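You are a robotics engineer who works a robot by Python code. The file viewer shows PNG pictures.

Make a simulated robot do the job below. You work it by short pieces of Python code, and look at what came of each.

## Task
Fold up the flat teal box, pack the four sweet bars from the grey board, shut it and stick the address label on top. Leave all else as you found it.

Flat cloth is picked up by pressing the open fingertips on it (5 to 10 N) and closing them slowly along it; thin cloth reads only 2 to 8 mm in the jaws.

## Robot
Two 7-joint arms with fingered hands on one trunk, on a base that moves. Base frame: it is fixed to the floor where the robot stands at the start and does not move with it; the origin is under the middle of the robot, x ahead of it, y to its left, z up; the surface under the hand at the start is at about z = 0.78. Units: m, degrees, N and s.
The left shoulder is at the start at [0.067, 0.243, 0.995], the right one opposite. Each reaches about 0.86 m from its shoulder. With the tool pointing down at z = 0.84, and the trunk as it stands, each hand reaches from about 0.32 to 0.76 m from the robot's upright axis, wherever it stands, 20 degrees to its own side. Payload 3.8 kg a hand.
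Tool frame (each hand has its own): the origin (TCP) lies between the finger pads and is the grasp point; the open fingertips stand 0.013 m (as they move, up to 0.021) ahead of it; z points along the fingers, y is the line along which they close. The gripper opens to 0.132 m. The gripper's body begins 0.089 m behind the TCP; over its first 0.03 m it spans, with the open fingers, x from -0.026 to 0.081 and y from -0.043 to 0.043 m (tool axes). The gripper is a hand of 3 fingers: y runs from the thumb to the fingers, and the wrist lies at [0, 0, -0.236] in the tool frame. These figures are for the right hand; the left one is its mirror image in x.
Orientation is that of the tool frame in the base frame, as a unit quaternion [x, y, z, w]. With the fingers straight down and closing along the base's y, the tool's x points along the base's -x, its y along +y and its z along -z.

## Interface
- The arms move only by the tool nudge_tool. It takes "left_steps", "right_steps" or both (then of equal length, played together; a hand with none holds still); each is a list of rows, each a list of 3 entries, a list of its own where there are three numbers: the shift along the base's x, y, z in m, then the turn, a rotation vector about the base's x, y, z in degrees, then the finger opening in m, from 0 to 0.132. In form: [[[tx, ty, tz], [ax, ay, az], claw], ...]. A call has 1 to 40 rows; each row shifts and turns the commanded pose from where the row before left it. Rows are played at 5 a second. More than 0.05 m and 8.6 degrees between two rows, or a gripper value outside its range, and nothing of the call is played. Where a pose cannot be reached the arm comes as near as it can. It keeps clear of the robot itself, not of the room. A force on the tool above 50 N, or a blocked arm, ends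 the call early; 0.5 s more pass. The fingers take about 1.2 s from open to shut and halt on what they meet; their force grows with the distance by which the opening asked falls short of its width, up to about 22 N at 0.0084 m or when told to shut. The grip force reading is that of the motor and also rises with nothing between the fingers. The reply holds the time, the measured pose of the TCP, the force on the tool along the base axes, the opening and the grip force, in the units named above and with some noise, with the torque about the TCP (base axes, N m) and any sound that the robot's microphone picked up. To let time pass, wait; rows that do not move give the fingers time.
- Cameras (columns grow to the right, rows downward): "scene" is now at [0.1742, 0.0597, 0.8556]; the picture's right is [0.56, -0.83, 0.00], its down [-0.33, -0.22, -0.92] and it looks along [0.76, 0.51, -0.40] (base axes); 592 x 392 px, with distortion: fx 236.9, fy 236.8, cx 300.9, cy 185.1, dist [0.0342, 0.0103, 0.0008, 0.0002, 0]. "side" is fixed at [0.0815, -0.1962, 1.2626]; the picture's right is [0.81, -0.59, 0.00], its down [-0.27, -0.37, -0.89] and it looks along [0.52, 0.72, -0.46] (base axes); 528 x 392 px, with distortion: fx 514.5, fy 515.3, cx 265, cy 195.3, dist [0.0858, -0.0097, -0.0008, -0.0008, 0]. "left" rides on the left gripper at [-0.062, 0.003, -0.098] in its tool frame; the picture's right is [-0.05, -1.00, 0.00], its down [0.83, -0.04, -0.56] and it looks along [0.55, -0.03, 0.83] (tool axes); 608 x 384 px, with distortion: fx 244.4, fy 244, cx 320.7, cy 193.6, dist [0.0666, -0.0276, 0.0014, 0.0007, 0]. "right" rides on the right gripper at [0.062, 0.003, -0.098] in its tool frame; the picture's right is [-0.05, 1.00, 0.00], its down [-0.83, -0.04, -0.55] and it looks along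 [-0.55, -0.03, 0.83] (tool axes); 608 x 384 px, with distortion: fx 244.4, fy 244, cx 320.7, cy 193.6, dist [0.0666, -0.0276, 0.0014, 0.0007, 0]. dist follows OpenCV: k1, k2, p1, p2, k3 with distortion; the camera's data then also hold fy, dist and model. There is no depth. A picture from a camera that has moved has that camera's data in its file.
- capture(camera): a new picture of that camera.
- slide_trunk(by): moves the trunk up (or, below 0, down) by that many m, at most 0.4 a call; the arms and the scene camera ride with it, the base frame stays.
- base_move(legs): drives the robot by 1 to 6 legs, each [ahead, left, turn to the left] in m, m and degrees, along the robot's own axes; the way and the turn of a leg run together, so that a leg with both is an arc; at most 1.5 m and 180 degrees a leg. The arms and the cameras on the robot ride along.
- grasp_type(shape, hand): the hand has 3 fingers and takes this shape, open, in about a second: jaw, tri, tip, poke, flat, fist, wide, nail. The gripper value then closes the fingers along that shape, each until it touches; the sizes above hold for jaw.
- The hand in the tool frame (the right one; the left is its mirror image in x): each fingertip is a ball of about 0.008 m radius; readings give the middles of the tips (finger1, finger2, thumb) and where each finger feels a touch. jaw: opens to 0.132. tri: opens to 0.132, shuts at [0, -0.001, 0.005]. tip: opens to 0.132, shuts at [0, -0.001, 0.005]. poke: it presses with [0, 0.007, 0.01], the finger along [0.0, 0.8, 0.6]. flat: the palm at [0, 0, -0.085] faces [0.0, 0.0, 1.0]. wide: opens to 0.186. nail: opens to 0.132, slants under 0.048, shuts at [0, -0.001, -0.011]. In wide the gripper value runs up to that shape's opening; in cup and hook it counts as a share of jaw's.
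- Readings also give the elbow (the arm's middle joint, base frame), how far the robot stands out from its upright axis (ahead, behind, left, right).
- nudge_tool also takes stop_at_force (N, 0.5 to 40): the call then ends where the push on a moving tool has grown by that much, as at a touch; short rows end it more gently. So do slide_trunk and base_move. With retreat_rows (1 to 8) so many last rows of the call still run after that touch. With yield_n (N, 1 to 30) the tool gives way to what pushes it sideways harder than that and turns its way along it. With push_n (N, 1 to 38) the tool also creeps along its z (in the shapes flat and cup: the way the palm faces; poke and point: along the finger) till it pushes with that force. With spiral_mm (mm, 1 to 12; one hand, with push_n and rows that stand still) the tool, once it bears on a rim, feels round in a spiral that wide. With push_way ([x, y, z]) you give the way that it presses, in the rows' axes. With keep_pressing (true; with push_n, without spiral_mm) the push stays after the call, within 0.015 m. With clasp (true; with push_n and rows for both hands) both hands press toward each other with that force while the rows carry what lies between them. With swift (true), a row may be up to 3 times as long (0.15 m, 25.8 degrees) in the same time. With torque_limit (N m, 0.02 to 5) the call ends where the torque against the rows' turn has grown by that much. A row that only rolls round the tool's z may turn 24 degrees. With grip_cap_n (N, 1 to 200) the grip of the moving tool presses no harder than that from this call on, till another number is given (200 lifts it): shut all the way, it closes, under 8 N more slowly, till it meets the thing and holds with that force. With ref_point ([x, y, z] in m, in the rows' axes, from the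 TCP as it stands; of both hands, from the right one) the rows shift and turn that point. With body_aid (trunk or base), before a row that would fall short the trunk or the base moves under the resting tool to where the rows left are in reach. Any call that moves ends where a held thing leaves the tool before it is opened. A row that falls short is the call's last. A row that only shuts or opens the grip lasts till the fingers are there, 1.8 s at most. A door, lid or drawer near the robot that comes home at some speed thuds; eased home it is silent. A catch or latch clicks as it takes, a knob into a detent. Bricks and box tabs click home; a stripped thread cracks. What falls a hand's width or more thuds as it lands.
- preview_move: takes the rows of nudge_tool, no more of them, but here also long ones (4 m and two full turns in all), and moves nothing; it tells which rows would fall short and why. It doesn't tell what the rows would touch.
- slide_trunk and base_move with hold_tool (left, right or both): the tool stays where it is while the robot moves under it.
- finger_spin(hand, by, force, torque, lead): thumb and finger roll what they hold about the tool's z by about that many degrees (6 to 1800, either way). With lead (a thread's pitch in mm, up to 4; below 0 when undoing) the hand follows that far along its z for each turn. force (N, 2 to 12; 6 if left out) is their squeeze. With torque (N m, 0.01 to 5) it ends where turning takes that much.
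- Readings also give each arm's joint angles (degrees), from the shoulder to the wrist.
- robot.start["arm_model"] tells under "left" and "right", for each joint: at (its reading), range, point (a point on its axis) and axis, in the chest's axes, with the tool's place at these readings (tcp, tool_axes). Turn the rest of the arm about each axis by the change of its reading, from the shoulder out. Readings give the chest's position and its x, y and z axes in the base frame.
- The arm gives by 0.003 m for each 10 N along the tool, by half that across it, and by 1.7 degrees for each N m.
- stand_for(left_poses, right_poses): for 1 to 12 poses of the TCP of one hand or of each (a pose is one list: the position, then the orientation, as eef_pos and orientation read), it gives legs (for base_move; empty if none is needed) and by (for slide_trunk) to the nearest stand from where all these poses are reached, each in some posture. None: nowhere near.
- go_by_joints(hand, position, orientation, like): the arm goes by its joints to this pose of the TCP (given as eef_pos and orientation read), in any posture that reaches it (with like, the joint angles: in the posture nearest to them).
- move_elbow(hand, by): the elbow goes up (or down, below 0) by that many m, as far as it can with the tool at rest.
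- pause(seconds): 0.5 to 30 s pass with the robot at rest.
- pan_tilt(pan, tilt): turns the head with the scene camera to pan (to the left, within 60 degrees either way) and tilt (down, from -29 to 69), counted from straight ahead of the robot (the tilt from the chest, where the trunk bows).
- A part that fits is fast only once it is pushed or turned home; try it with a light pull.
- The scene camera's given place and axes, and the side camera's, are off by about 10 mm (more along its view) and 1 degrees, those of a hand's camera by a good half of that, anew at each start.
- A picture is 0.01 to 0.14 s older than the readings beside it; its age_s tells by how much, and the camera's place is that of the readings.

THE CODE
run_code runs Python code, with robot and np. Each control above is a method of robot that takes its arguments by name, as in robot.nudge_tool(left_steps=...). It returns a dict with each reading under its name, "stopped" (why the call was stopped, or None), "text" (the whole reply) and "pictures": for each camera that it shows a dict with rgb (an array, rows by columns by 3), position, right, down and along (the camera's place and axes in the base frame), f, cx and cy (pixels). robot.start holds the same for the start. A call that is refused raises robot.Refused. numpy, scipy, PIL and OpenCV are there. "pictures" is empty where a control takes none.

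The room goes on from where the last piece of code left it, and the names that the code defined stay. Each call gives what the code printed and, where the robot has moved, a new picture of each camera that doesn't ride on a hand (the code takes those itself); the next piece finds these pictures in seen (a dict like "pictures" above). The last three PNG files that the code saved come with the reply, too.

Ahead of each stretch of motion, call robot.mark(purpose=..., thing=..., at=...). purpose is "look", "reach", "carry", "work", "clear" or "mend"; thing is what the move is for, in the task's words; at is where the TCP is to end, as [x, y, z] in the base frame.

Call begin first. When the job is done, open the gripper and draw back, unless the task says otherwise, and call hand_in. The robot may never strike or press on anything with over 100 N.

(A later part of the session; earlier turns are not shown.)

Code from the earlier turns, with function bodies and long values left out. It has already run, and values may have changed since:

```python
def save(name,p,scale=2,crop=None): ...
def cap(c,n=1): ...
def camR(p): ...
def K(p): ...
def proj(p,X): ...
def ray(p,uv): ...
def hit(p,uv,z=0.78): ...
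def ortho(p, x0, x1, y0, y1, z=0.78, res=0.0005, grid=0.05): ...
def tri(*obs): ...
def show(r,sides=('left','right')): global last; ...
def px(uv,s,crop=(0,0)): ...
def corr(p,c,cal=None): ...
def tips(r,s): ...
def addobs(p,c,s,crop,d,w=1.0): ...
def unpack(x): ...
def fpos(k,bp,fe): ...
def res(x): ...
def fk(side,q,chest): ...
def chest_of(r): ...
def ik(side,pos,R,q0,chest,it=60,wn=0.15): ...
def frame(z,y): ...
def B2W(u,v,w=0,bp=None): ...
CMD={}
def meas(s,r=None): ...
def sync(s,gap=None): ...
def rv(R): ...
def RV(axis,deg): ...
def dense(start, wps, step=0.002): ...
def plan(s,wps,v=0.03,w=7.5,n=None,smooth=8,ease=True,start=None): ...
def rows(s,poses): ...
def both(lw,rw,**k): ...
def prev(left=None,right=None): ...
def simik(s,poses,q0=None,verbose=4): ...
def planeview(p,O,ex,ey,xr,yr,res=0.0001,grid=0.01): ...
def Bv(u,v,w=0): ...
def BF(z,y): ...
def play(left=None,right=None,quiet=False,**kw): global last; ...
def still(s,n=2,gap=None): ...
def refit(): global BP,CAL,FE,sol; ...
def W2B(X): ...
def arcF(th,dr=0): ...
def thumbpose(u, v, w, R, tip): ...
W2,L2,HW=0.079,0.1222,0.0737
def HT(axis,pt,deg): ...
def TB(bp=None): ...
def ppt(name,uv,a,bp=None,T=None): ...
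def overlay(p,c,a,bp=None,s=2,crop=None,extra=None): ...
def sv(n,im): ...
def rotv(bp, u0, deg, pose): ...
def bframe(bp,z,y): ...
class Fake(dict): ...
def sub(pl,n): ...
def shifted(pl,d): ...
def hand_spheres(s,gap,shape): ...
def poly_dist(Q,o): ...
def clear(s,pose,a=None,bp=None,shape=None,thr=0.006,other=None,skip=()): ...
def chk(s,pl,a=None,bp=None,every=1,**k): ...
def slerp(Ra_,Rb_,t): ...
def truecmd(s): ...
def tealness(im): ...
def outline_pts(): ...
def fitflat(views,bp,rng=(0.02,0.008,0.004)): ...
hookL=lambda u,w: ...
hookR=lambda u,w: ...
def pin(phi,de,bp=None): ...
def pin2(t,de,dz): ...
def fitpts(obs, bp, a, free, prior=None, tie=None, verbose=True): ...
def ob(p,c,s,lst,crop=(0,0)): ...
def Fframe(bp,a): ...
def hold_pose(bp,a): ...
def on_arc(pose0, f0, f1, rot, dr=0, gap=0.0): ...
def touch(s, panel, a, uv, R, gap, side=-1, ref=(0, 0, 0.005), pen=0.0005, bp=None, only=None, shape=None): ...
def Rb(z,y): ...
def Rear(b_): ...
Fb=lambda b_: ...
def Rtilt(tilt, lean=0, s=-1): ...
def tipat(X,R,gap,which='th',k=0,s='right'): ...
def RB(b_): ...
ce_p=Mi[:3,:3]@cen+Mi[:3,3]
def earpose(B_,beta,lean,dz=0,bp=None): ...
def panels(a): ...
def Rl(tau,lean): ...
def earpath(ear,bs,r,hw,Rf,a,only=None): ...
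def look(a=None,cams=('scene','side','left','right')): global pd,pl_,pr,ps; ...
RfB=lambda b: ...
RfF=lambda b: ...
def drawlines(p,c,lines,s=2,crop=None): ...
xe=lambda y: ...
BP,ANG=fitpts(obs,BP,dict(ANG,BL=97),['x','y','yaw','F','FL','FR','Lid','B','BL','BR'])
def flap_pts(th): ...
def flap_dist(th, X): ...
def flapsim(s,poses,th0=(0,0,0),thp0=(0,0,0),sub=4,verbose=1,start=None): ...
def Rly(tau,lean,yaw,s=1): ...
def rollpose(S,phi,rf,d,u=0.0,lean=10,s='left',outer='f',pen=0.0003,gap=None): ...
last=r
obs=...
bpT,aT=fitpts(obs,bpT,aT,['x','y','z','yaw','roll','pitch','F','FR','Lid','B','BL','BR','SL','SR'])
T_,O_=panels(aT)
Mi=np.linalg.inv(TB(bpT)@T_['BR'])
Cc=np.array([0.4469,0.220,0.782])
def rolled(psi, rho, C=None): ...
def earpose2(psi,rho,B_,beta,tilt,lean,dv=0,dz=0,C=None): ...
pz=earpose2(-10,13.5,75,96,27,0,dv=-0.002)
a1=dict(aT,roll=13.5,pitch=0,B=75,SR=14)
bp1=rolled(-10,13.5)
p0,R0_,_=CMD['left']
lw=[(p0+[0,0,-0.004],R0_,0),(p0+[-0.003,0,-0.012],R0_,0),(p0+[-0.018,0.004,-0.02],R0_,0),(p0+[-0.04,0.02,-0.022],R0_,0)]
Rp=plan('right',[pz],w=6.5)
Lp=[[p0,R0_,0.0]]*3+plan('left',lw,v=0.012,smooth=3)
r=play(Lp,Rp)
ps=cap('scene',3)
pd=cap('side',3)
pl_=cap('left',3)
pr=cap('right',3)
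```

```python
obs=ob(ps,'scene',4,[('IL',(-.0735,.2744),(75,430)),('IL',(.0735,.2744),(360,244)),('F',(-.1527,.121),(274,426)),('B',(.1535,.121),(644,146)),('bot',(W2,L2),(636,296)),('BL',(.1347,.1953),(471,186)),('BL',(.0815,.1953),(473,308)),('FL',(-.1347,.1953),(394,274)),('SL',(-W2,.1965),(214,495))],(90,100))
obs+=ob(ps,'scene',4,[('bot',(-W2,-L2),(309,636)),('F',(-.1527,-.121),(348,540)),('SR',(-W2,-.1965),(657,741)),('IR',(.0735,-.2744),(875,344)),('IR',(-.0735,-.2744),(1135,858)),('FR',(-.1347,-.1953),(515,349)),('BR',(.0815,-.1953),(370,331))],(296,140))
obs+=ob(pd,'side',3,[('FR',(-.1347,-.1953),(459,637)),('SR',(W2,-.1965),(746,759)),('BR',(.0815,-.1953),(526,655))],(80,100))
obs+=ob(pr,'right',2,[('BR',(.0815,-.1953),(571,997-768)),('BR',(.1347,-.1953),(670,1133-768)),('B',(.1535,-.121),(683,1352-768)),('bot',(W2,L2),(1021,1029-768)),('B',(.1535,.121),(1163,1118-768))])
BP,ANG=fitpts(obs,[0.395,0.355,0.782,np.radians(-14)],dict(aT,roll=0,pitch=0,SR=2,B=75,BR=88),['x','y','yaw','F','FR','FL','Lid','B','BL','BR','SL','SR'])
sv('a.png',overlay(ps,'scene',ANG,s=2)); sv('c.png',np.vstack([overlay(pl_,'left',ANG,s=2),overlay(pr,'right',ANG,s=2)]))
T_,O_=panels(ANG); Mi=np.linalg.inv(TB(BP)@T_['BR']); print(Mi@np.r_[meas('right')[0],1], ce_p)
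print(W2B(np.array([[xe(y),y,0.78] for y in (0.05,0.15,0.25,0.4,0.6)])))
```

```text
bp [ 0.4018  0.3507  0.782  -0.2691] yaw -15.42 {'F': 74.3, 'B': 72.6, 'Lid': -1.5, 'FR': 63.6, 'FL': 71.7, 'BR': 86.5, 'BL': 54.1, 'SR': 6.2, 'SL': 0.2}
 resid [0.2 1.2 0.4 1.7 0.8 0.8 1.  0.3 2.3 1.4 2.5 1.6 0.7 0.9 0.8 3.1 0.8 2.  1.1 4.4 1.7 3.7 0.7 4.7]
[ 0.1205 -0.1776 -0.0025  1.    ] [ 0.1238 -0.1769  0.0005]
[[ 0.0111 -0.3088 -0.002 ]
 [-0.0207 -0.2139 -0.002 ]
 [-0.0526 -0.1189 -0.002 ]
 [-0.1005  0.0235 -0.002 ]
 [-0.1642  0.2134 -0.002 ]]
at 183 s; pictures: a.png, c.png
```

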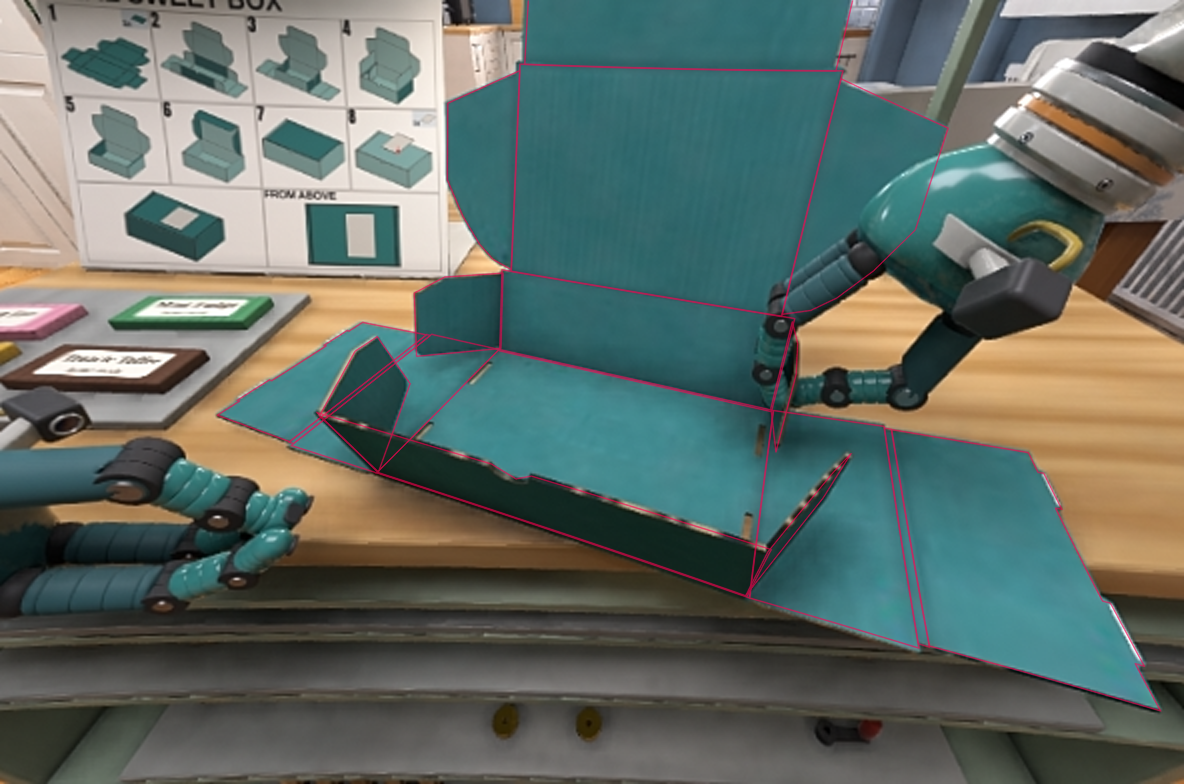

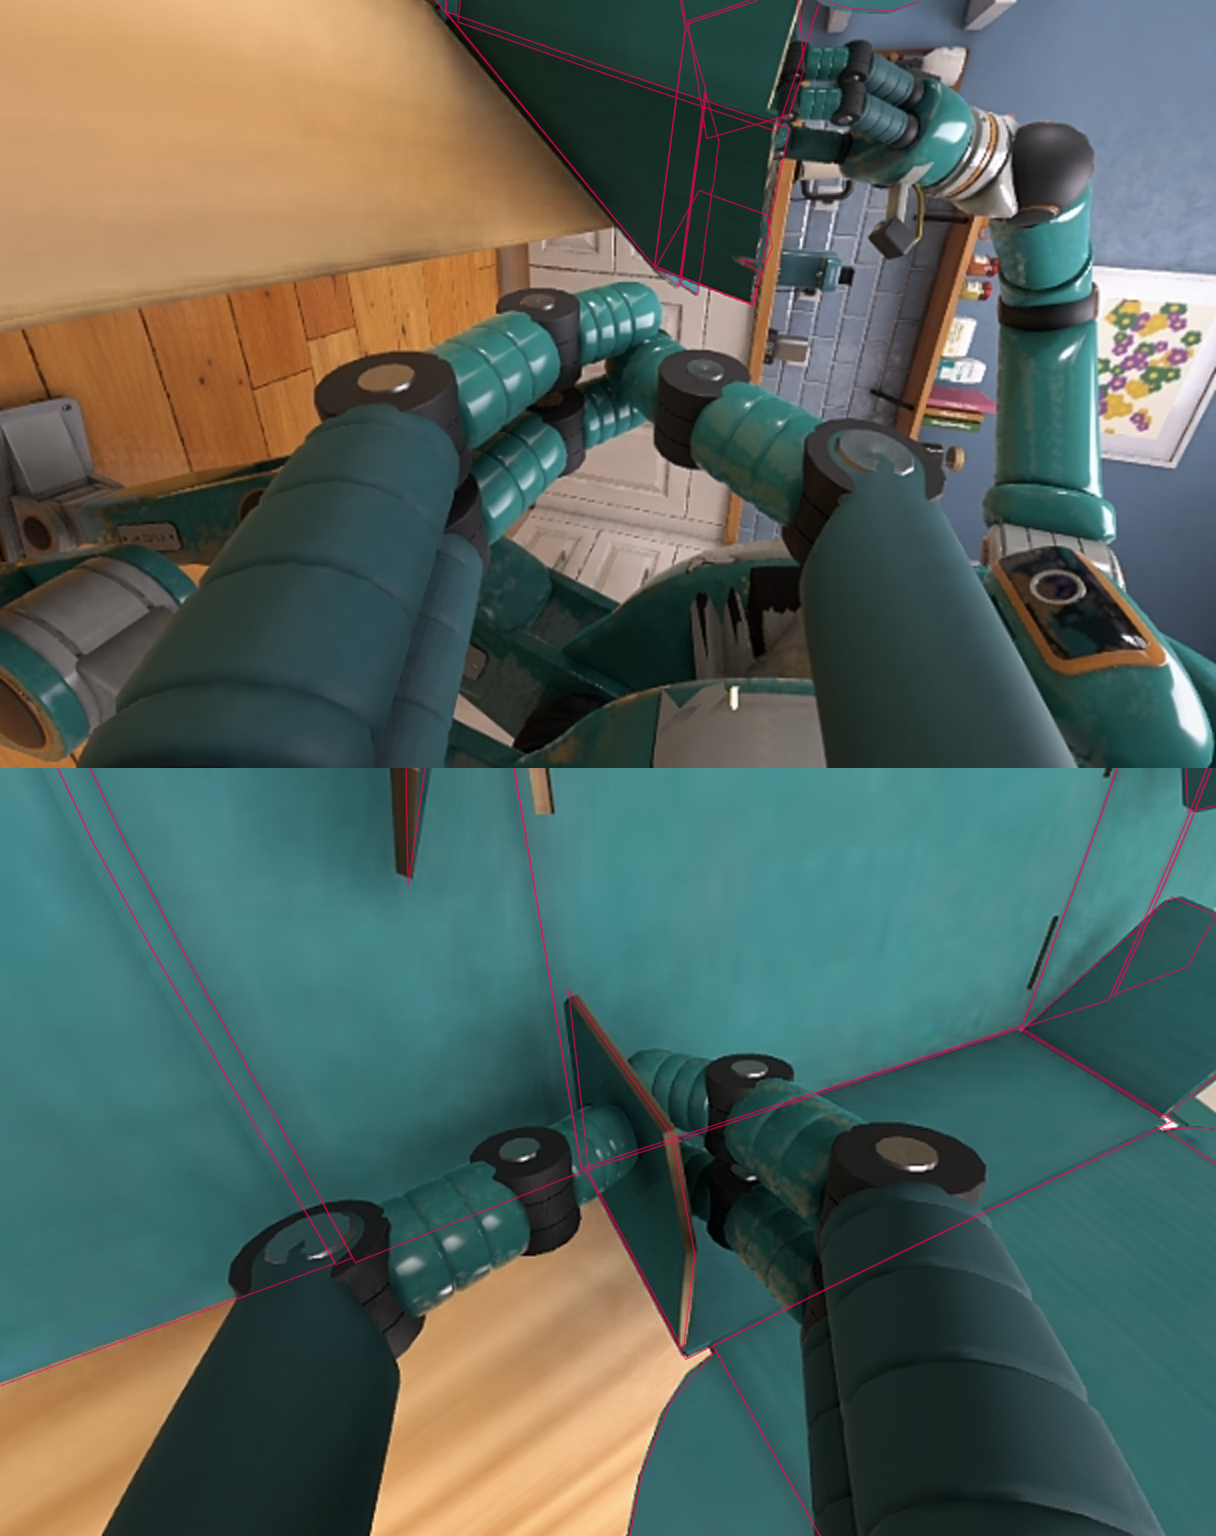

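```python
def earframe(ear,a,lam,uv,bp=None,tilt=0):
    # pinch pose on a back ear, natural frame (tool y towards +v); lam: lean towards the ear's tip
    s=1 if ear[1]=='L' else -1
    M=TB(bp)@panels(a)[0][ear]; up=M[:3,0]; tipd=M[:3,1]*s; n=-M[:3,2]*s
    z=-(up*np.cos(np.radians(lam))+tipd*np.sin(np.radians(lam)))
    R=frame(z,n)
    if tilt: R=RV(tipd,tilt)@R
    X=(M@np.r_[uv[0],uv[1],-0.001,1])[:3]
    return (X-R@np.array([0,0,0.003]),R,0.0)
uvL=(0.123,0.177)
for be,lam in ((54,32),(66,32),(80,32),(100,28),(130,24)):
    B_=np.interp(be,[80,130],[72.6,92]); a=dict(ANG,BL=be,B=B_); pz=earframe('BL',a,lam,uvL)
    print(be,W2B(pz[0]).round(3),pz[1][:,2].round(2),clear('left',pz,a,thr=0.015,skip=('BL',),other=CMD['right']))
pA=earframe('BL',dict(ANG,BL=78),32,uvL); pB=earframe('BL',dict(ANG,BL=62),32,uvL)
RA=pA[1]; zA=RA[:,2]
p0,R0_,_=CMD['left']
go=[(p0+[0.02,0.012,0.06],slerp(R0_,RA,0.3),0.01),(pB[0]-zA*0.085+[-0.01,0.005,0.012],slerp(R0_,RA,0.85),0.05),(pB[0]-zA*0.04,RA,0.058),(pB[0],RA,0.058)]
La=plan('left',go,v=0.03,smooth=8); print(len(La)); chk('left',La,ANG,thr=0.008,other=CMD['right'])
Lb=[[pB[0]*(1-t)+pA[0]*t,RA,0.058*(1-t)] for t in (0.25,0.55,0.85,1)]+[[pA[0],RA,0.0]]*2
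r=prev(La+Lb)
```

```text
54 [0.048 0.155 0.057] [ 0.07 -0.34 -0.94] []
66 [0.043 0.144 0.059] [ 0.14 -0.26 -0.95] []
80 [0.039 0.131 0.06 ] [ 0.21 -0.15 -0.97] []
100 [0.031 0.111 0.054] [ 0.32 -0.   -0.95] []
130 [0.034 0.084 0.044] [ 0.4   0.16 -0.9 ] ['Lid:cam 12']
14
PREVIEW: every row is in reach
left fingertips at the last pose, as now bent (base frame): [[0.487, 0.465, 0.84], [0.466, 0.475, 0.835], [0.474, 0.467, 0.84]]
at 185 s; pictures: scene, side
```

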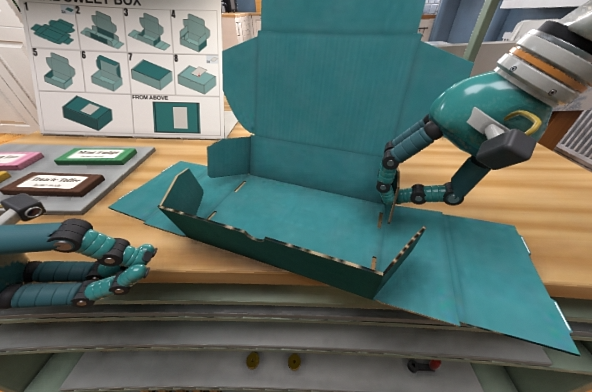

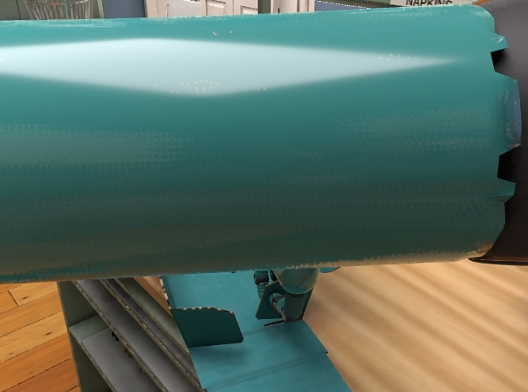

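```python
robot.mark(purpose='reach',thing='teal box (back-left ear)',at=[float(x) for x in Lb[-1][0]])
r=play(La+Lb); print(r['right_contact_force']); ANG.update(BL=78); look(cams=('scene',))
```

```text
t 189.5 stopped None
left pos [0.4733, 0.4672, 0.8408] q [0.228, 0.964, -0.06, 0.12] F [0.7, -0.1, 0.4] gap 0.0069 grip 0.1 wide J [65.8, 52.0, -56.0, 98.8, -112.1, 75.9, -59.7]
  >> left_mean force: [0.11, 0.09, 0.11]
  >> left_touch: [-, [0.0117, 0.0037, 0.0064], -]
  >> right_mean force: [0.01, 0.35, 2.59]
  >> right_touch: [[0.011, 0.0042, 0.0021], [-0.0116, 0.0048, 0.0018], [-0.0004, 0.0015, 0.0016]]
  >> left joints allow a turn about the tool's z of: [110.0, -270.0]
  >> stops so far: 1
[-0.1, 0.5, 1.7]
at 190 s; pictures: scene, side, a.png, c.png
```

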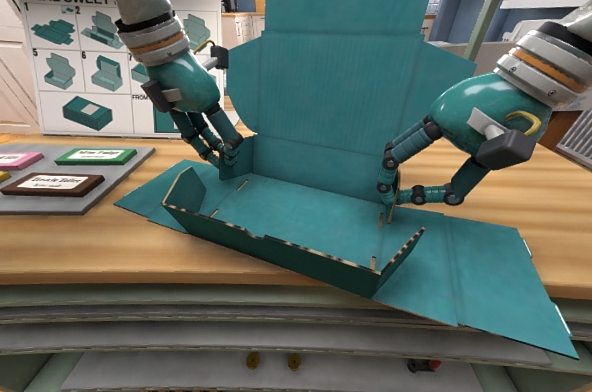

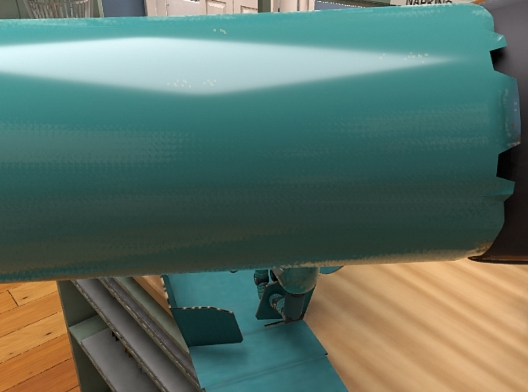

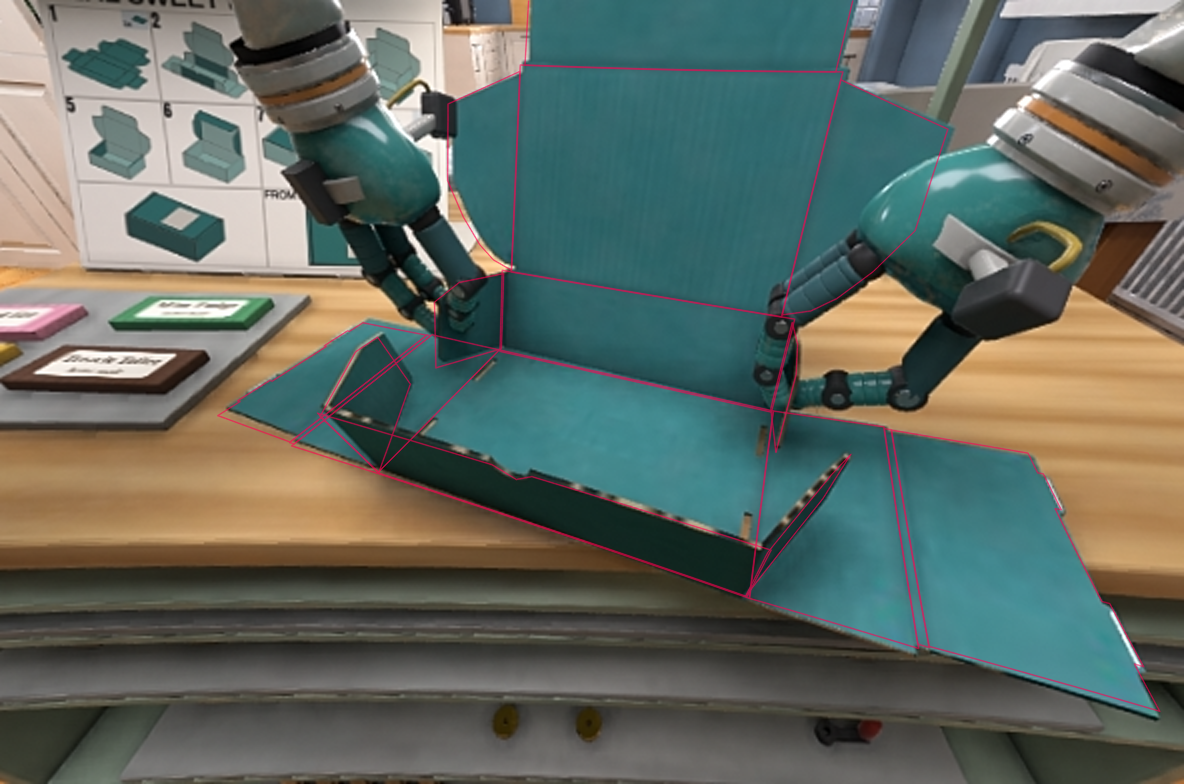

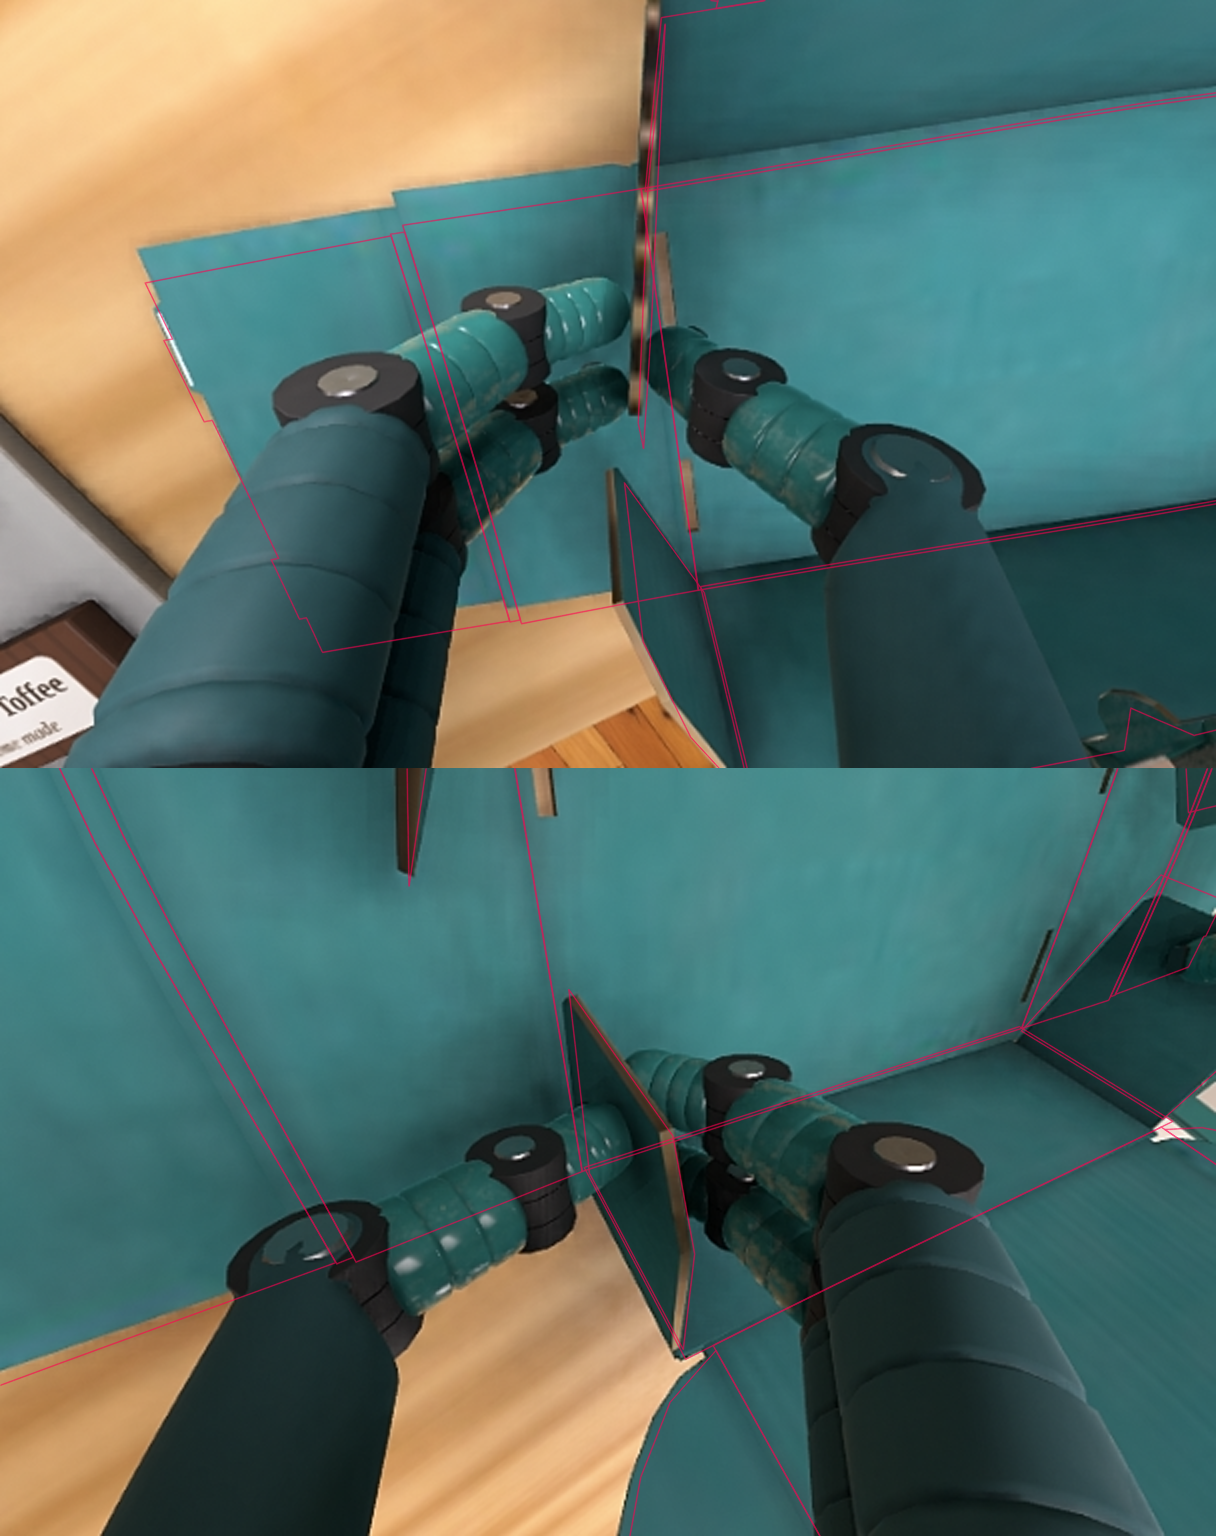

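```python
r=robot.pause(seconds=0.5); last=r; print(r['left_finger_gap'],r['left_grasp_force'],r['left_fingertips'],r.get('left_touch'))
ps=cap('scene',3); pl_=cap('left',3); pr=cap('right',3); pd=cap('side',3)
save('a.png',pl_,5,(190,60,430,260)); save('b.png',ps,5,(100,100,340,260))
```

```text
0.0 21.8 [[-0.0122, 0.007, 0.0043], [0.0117, 0.0067, 0.0052], [-0.0003, -0.008, 0.0038]] [[-0.012, 0.001, 0.0051], [0.0123, 0.0007, 0.0042], [0.0002, -0.0025, 0.0041]]
at 190 s; pictures: scene, side, a.png, b.png
```

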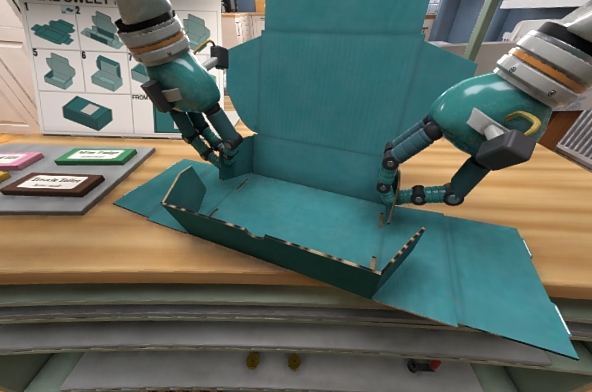

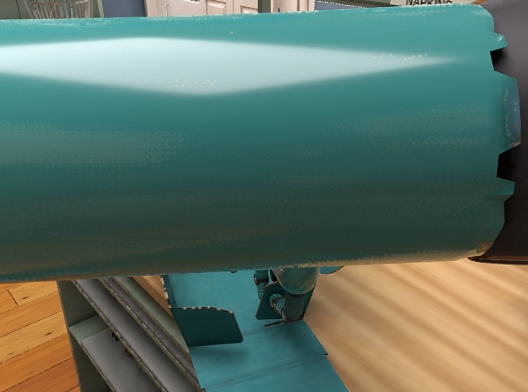

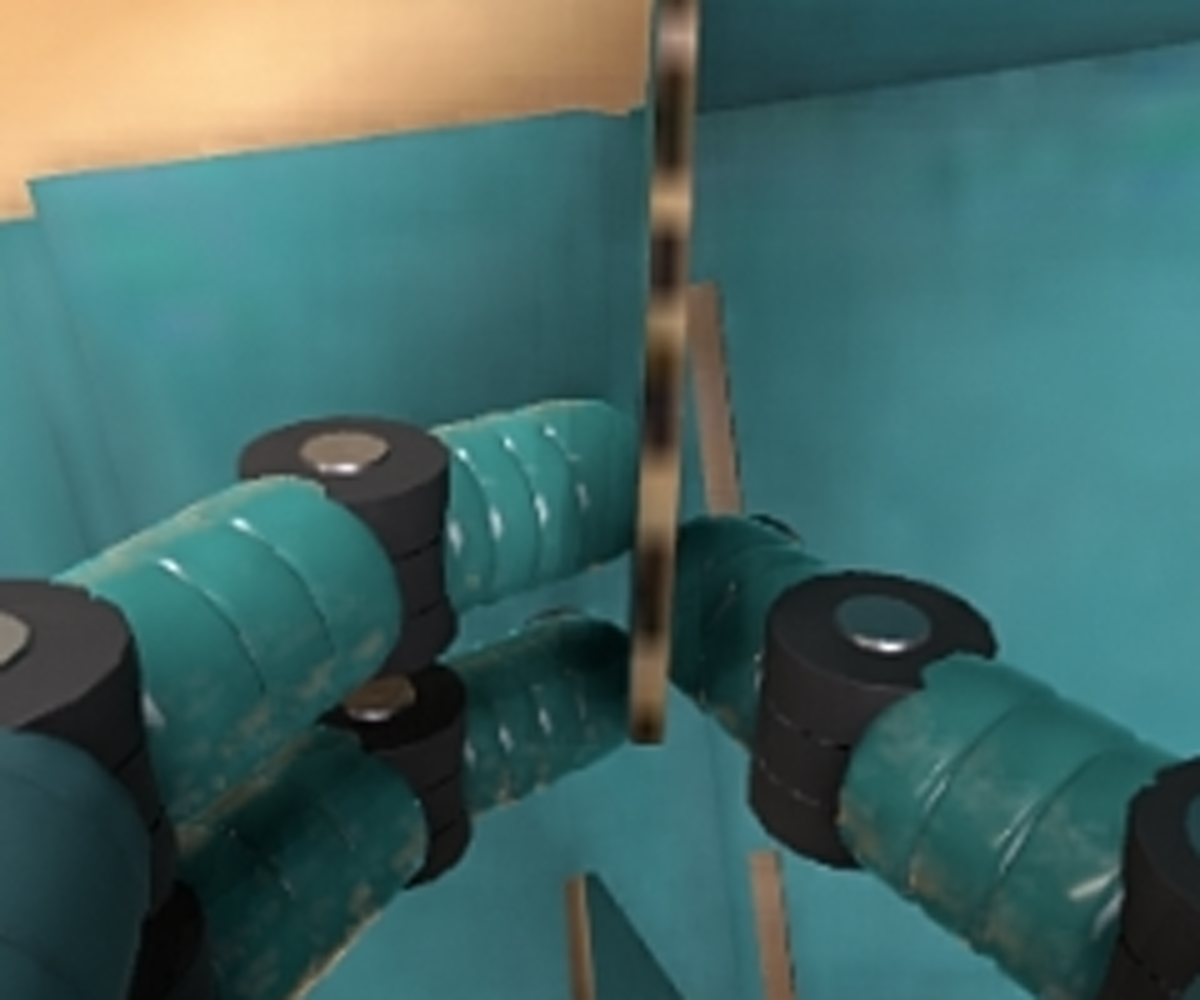

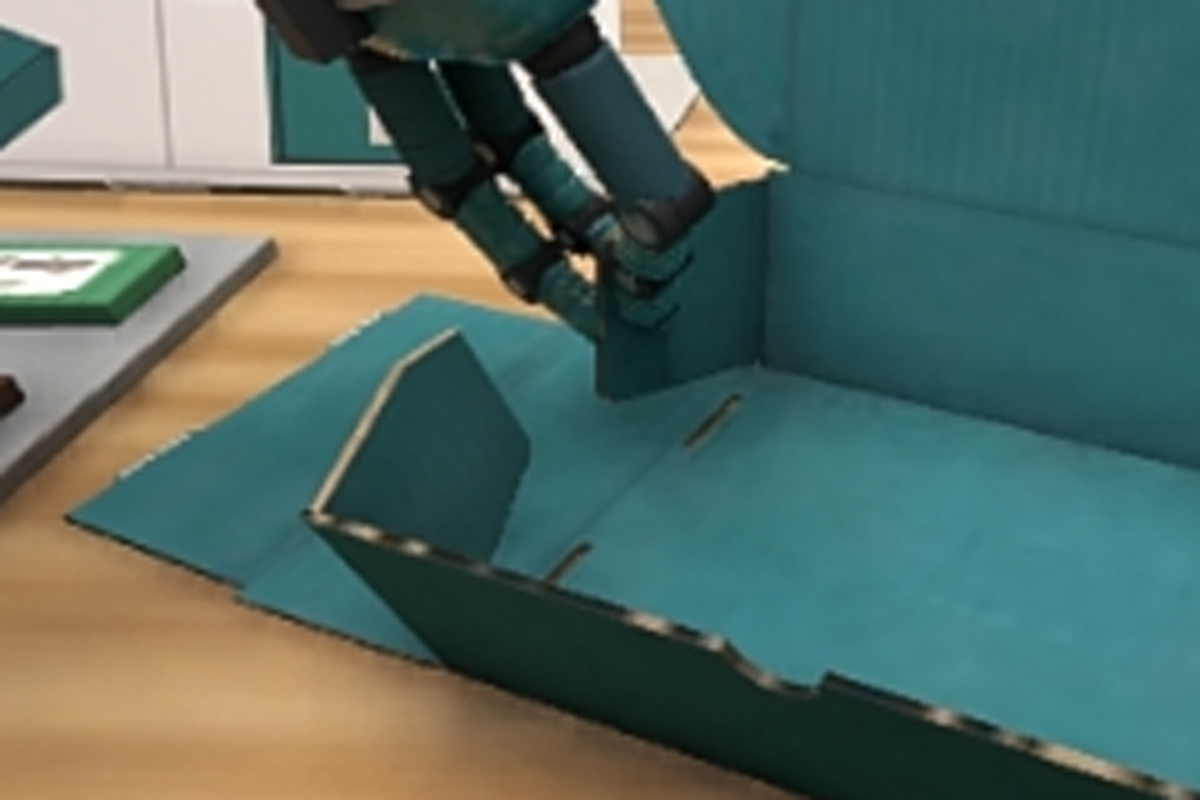

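```python
obs=ob(ps,'scene',5,[('IL',(-.0735,.2744),(67,517)),('IL',(.0735,.2744),(420,293)),('F',(-.1527,.121),(305,514)),('B',(.1535,.121),(771,178)),('bot',(W2,L2),(758,365)),('BL',(.0815,.1953),(598,401)),('FL',(-.1347,.1953),(458,329)),('SL',(-W2,.1965),(235,600))],(100,100))
obs+=ob(pl_,'left',5,[('BL',(.1347,.1953),(661,742)),('SL',(W2,.1965),(25,181)),('FL',(-.1347,.1953),(590,877))],(190,60))
obs+=ob(ps,'scene',2,[('bot',(-W2,-L2),(748,596)),('F',(-.1527,-.121),(759,548)),('SR',(-W2,-.1965),(915,652)),('IR',(.0735,-.2744),(1033,456)),('IR',(-.0735,-.2744),(1157,716)),('FR',(-.1347,-.1953),(847,456))])
obs+=ob(pr,'right',2,[('BR',(.0815,-.1953),(569,997-768)),('BR',(.1347,-.1953),(668,1133-768)),('B',(.1535,-.121),(679,1354-768)),('bot',(W2,L2),(1016,1040-768))])
BP,ANG=fitpts(obs,BP,ANG,['x','y','yaw','F','FL','B','BL','BR'])
def onpanel(n,X):
    return (np.linalg.inv(TB(BP)@panels(ANG)[0][n])@np.r_[X,1])[:3]
for s,e in (('left','BL'),('right','BR')):
    p,R=meas(s); print(s,[onpanel(e,p+R@np.array(t)).round(4) for t in last[s+'_touch']], onpanel(e,p).round(4), onpanel(e,CMD[s][0]).round(4))
sv('c.png',np.vstack([overlay(pl_,'left',ANG,s=2),overlay(pr,'right',ANG,s=2)]))
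```

```text
bp [ 0.4051  0.3508  0.782  -0.2976] yaw -17.05 {'F': 77.3, 'B': 72.6, 'Lid': -1.5, 'FR': 63.6, 'FL': 69.2, 'BR': 85.8, 'BL': 79.0, 'SR': 6.2, 'SL': 0.2}
 resid [ 1.1  1.7  4.   1.9  0.4  1.8  0.4  2.8  1.1  3.9 65.9  2.8  5.   2.4  1.2  2.4  1.9  4.7  1.1  3.7  0.7]
left [array([ 0.1238,  0.1725, -0.0002]), array([0.1117, 0.1935, 0.0003]), array([0.1182, 0.1833, 0.0034])] [0.1218 0.1853 0.0009] [ 0.1235  0.185  -0.0008]
right [array([ 0.1173, -0.1883,  0.003 ]), array([ 0.1244, -0.1657,  0.0027]), array([ 0.1199, -0.1767,  0.0003])] [ 0.1206 -0.1774 -0.0019] [ 0.122  -0.1782 -0.0028]
at 190 s; pictures: c.png
```

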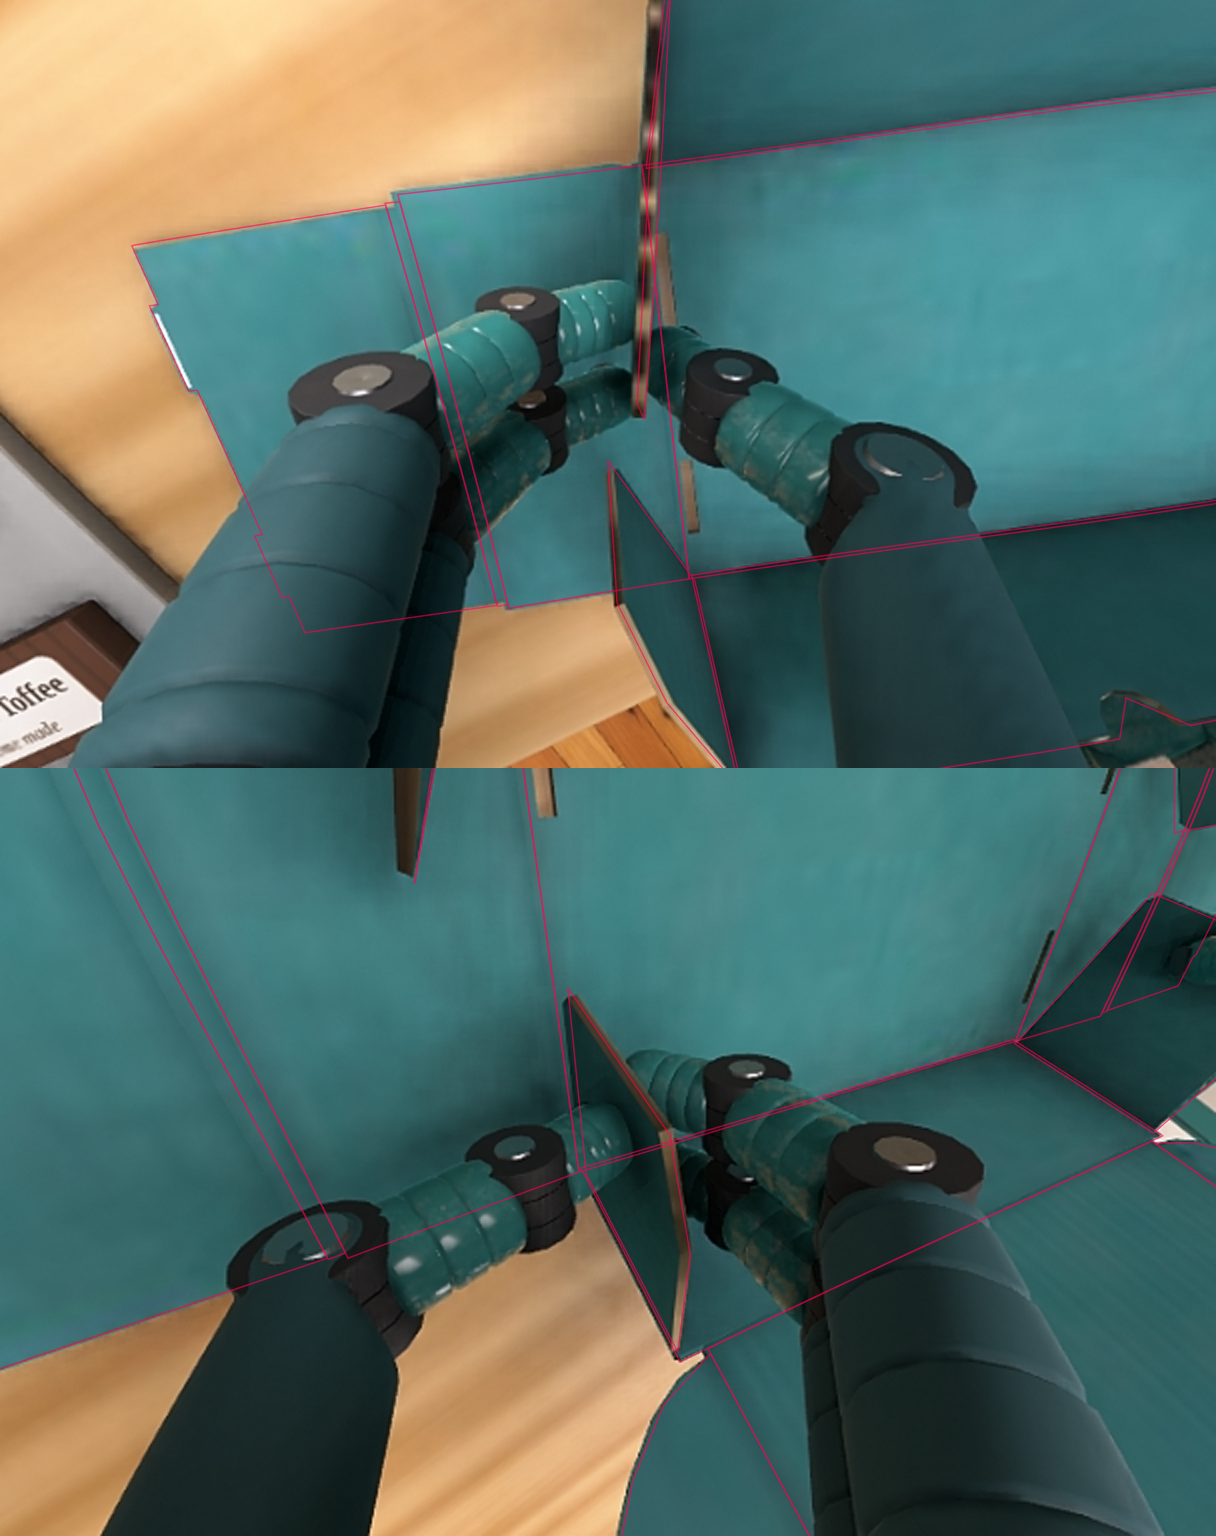

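```python
pN=earframe('BL',ANG,32,(0.121,0.1765)); p0,R0_,_=CMD['left']; print(pN[0]-p0)
Lp=[[p0,R0_,0.012],[p0*0.8+pN[0]*0.2,R0_,0.012],[p0*0.3+pN[0]*0.7,pN[1],0.012],[pN[0],pN[1],0.012],[pN[0],pN[1],0.0]]
robot.mark(purpose='mend',thing='teal box (back-left ear)',at=[float(x) for x in pN[0]])
r=play(Lp); print(r['left_fingertips'])
ps=cap('scene',3); pl_=cap('left',3); pr=cap('right',3)
sv('c.png',np.vstack([overlay(pl_,'left',ANG,s=2),overlay(pr,'right',ANG,s=2)]))
p,R=meas('left'); print([onpanel('BL',p+R@np.array(t)).round(4) for t in last['left_touch'] if t is not None and not isinstance(t,str)], onpanel('BL',p).round(4))
```

```text
[ 0.0059 -0.003  -0.002 ]
t 193.1 stopped None
left pos [0.4806, 0.4646, 0.8396] q [0.231, 0.964, -0.06, 0.12] F [0.5, -0.5, 0.5] gap 0.0 grip 22.5 wide J [66.2, 51.1, -56.3, 97.2, -112.0, 75.7, -60.8]
  >> left_touch: [[-0.0103, 0.0019, 0.0046], [0.0117, 0.002, 0.0054], [0.0, -0.001, 0.0045]]
  >> right_touch: [[0.0114, 0.0035, 0.0022], [-0.0114, 0.0043, 0.002], [-0.0009, -0.0006, 0.0029]]
  >> left joints allow a turn about the tool's z of: [110.0, -270.0]
  >> stops so far: 1
[[-0.0129, 0.0079, 0.005], [0.0125, 0.0086, 0.0062], [0.0002, -0.0075, 0.0039]]
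[array([ 0.1245,  0.1666, -0.0021]), array([ 0.1121,  0.1848, -0.0021]), array([0.1191, 0.1754, 0.0009])] [ 0.1229  0.1778 -0.0002]
at 193 s; pictures: scene, side, c.png
```

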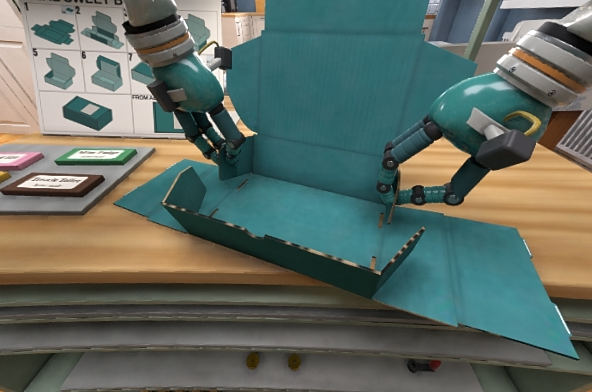

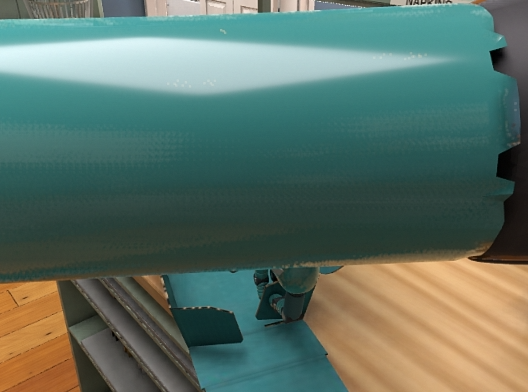

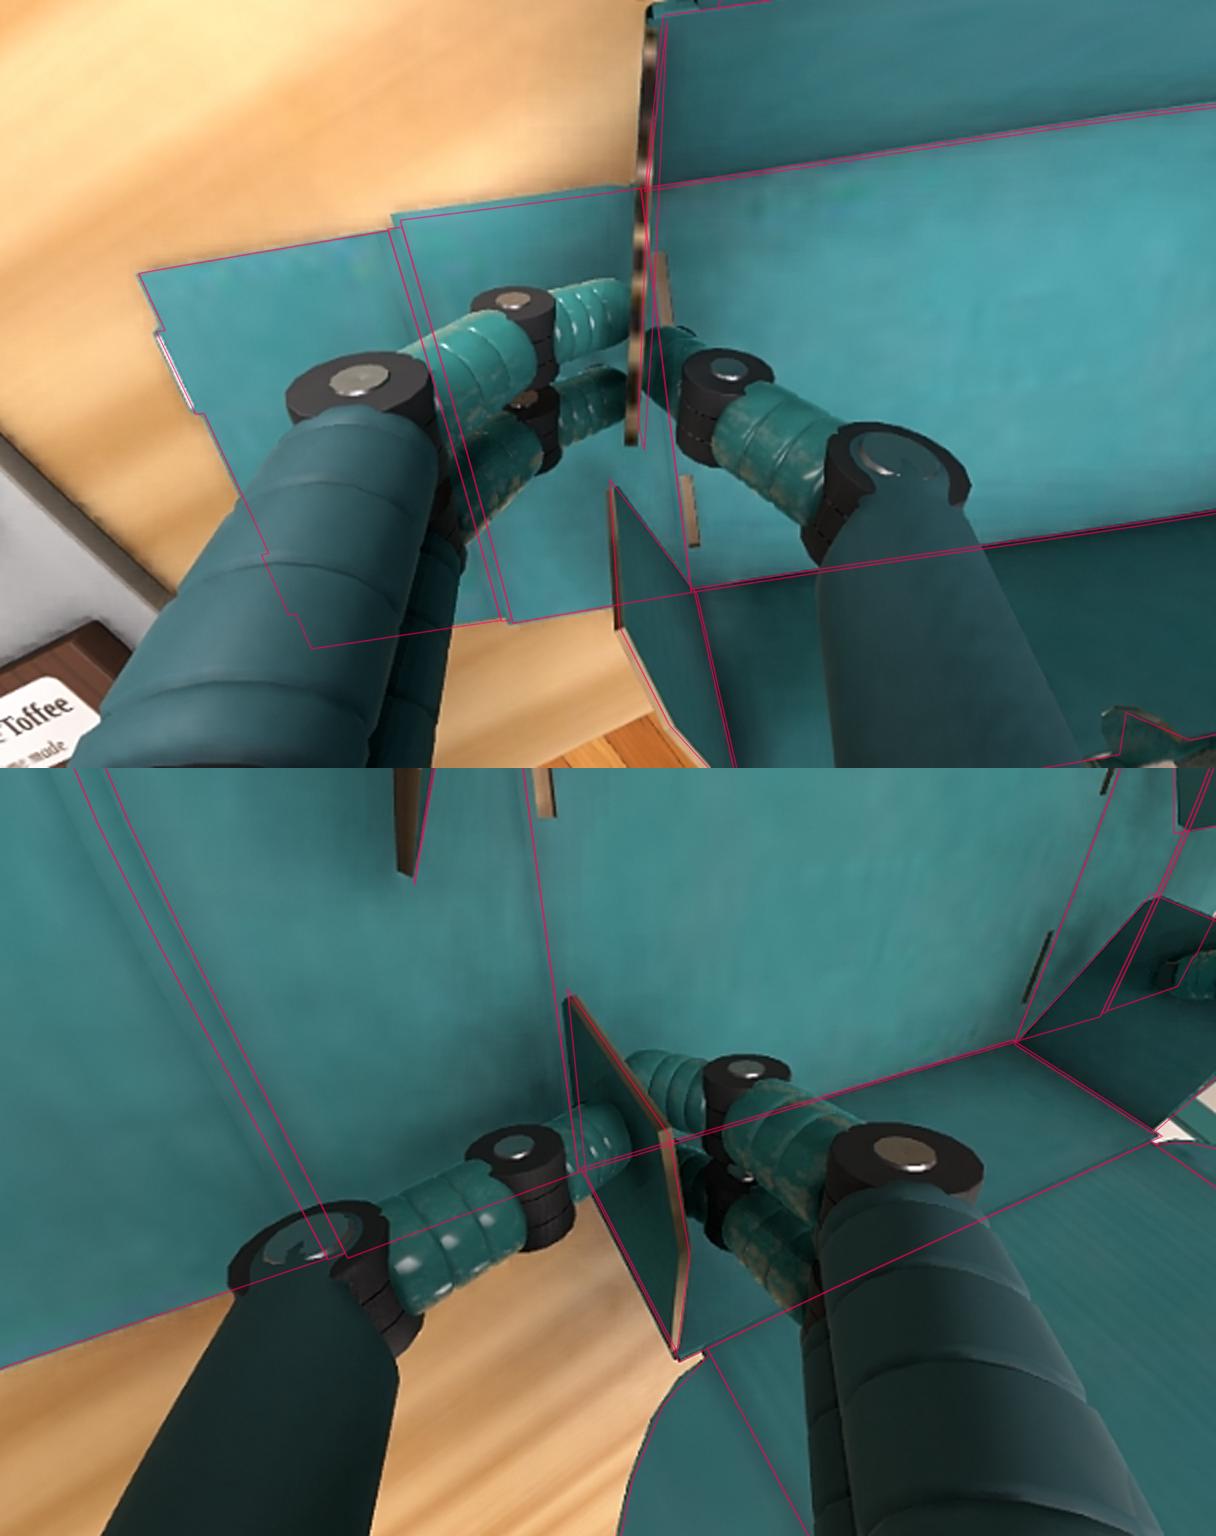

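```python
def attach(s,panel,a=None,bp=None):
    M=TB(bp)@panels(a or ANG)[0][panel]; H=np.eye(4); H[:3,:3]=CMD[s][1]; H[:3,3]=CMD[s][0]
    return np.linalg.inv(M)@H
def follow(H,panel,a,bp=None,d=(0,0,0),gap=0.0):
    M=TB(bp)@panels(a)[0][panel]@H
    return (M[:3,3]+np.array(d),M[:3,:3],gap)
HL=attach('left','BL'); HR=attach('right','BR')
seq=[(78,92,90),(83,106,95),(87,120,100),(89.5,131,103),(92,132,104)]
lw=[follow(HL,'BL',dict(ANG,B=b,BL=l,BR=r_),d=(0,0,-0.0035 if b==92 else 0)) for b,l,r_ in seq]
rw=[follow(HR,'BR',dict(ANG,B=b,BL=l,BR=r_)) for b,l,r_ in seq]
Lp,Rp=both(lw,rw,v=0.012,w=6,smooth=3); print(len(Lp))
aE=dict(ANG,B=92,BL=131,BR=104,Lid=0)
print(clear('left',Lp[-1],aE,thr=0.015,other=Rp[-1]),clear('right',Rp[-1],aE,thr=0.015))
r=prev(Lp,Rp)
if 'every row is in reach' in r['text']:
    robot.mark(purpose='work',thing='teal box (back wall and ears)',at=[float(x) for x in Lp[-1][0]])
    r=play(Lp+[Lp[-1]],Rp); ANG=aE; look(cams=('scene',))
```

```text
11
['BL:f2tip0 -2'] ['FR:thprox 8', 'BR:f2mid0 -7']
PREVIEW: every row is in reach
left fingertips at the last pose, as now bent (base frame): [[0.47, 0.432, 0.822], [0.452, 0.423, 0.809], [0.467, 0.414, 0.817]]
right fingertips at the last pose, as now bent (base frame): [[0.389, 0.254, 0.816], [0.409, 0.243, 0.824], [0.392, 0.237, 0.818]]
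t 195.7 stopped None
left pos [0.4631, 0.4186, 0.8225] q [-0.209, 0.934, 0.052, 0.286] F [1.2, 0.1, 3.3] gap 0.0 grip 21.5 wide J [69.4, 35.8, -69.9, 105.1, -147.9, 96.4, 14.9]
right pos [0.3944, 0.2413, 0.8194] q [0.243, 0.928, 0.173, 0.221] F [0.2, -1.0, 1.4] gap 0.0075 grip 22.6 jaw J [86.8, 51.8, -98.6, 124.5, 32.8, -60.9, 51.6]
  >> left_touch: [[-0.0107, 0.002, 0.0054], [0.0126, 0.003, 0.004], [0.0003, -0.0016, 0.0038]]
  >> right_touch: [[0.0114, 0.0042, 0.0014], [-0.0121, 0.0041, 0.0014], [0.0006, 0.0002, 0.0029]]
  >> left joints allow a turn about the tool's z of: [230.0, -170.0]
  >> right joints allow a turn about the tool's z of: [210.0, -280.0]
  >> stops so far: 1
at 196 s; pictures: scene, side, a.png, c.png
```

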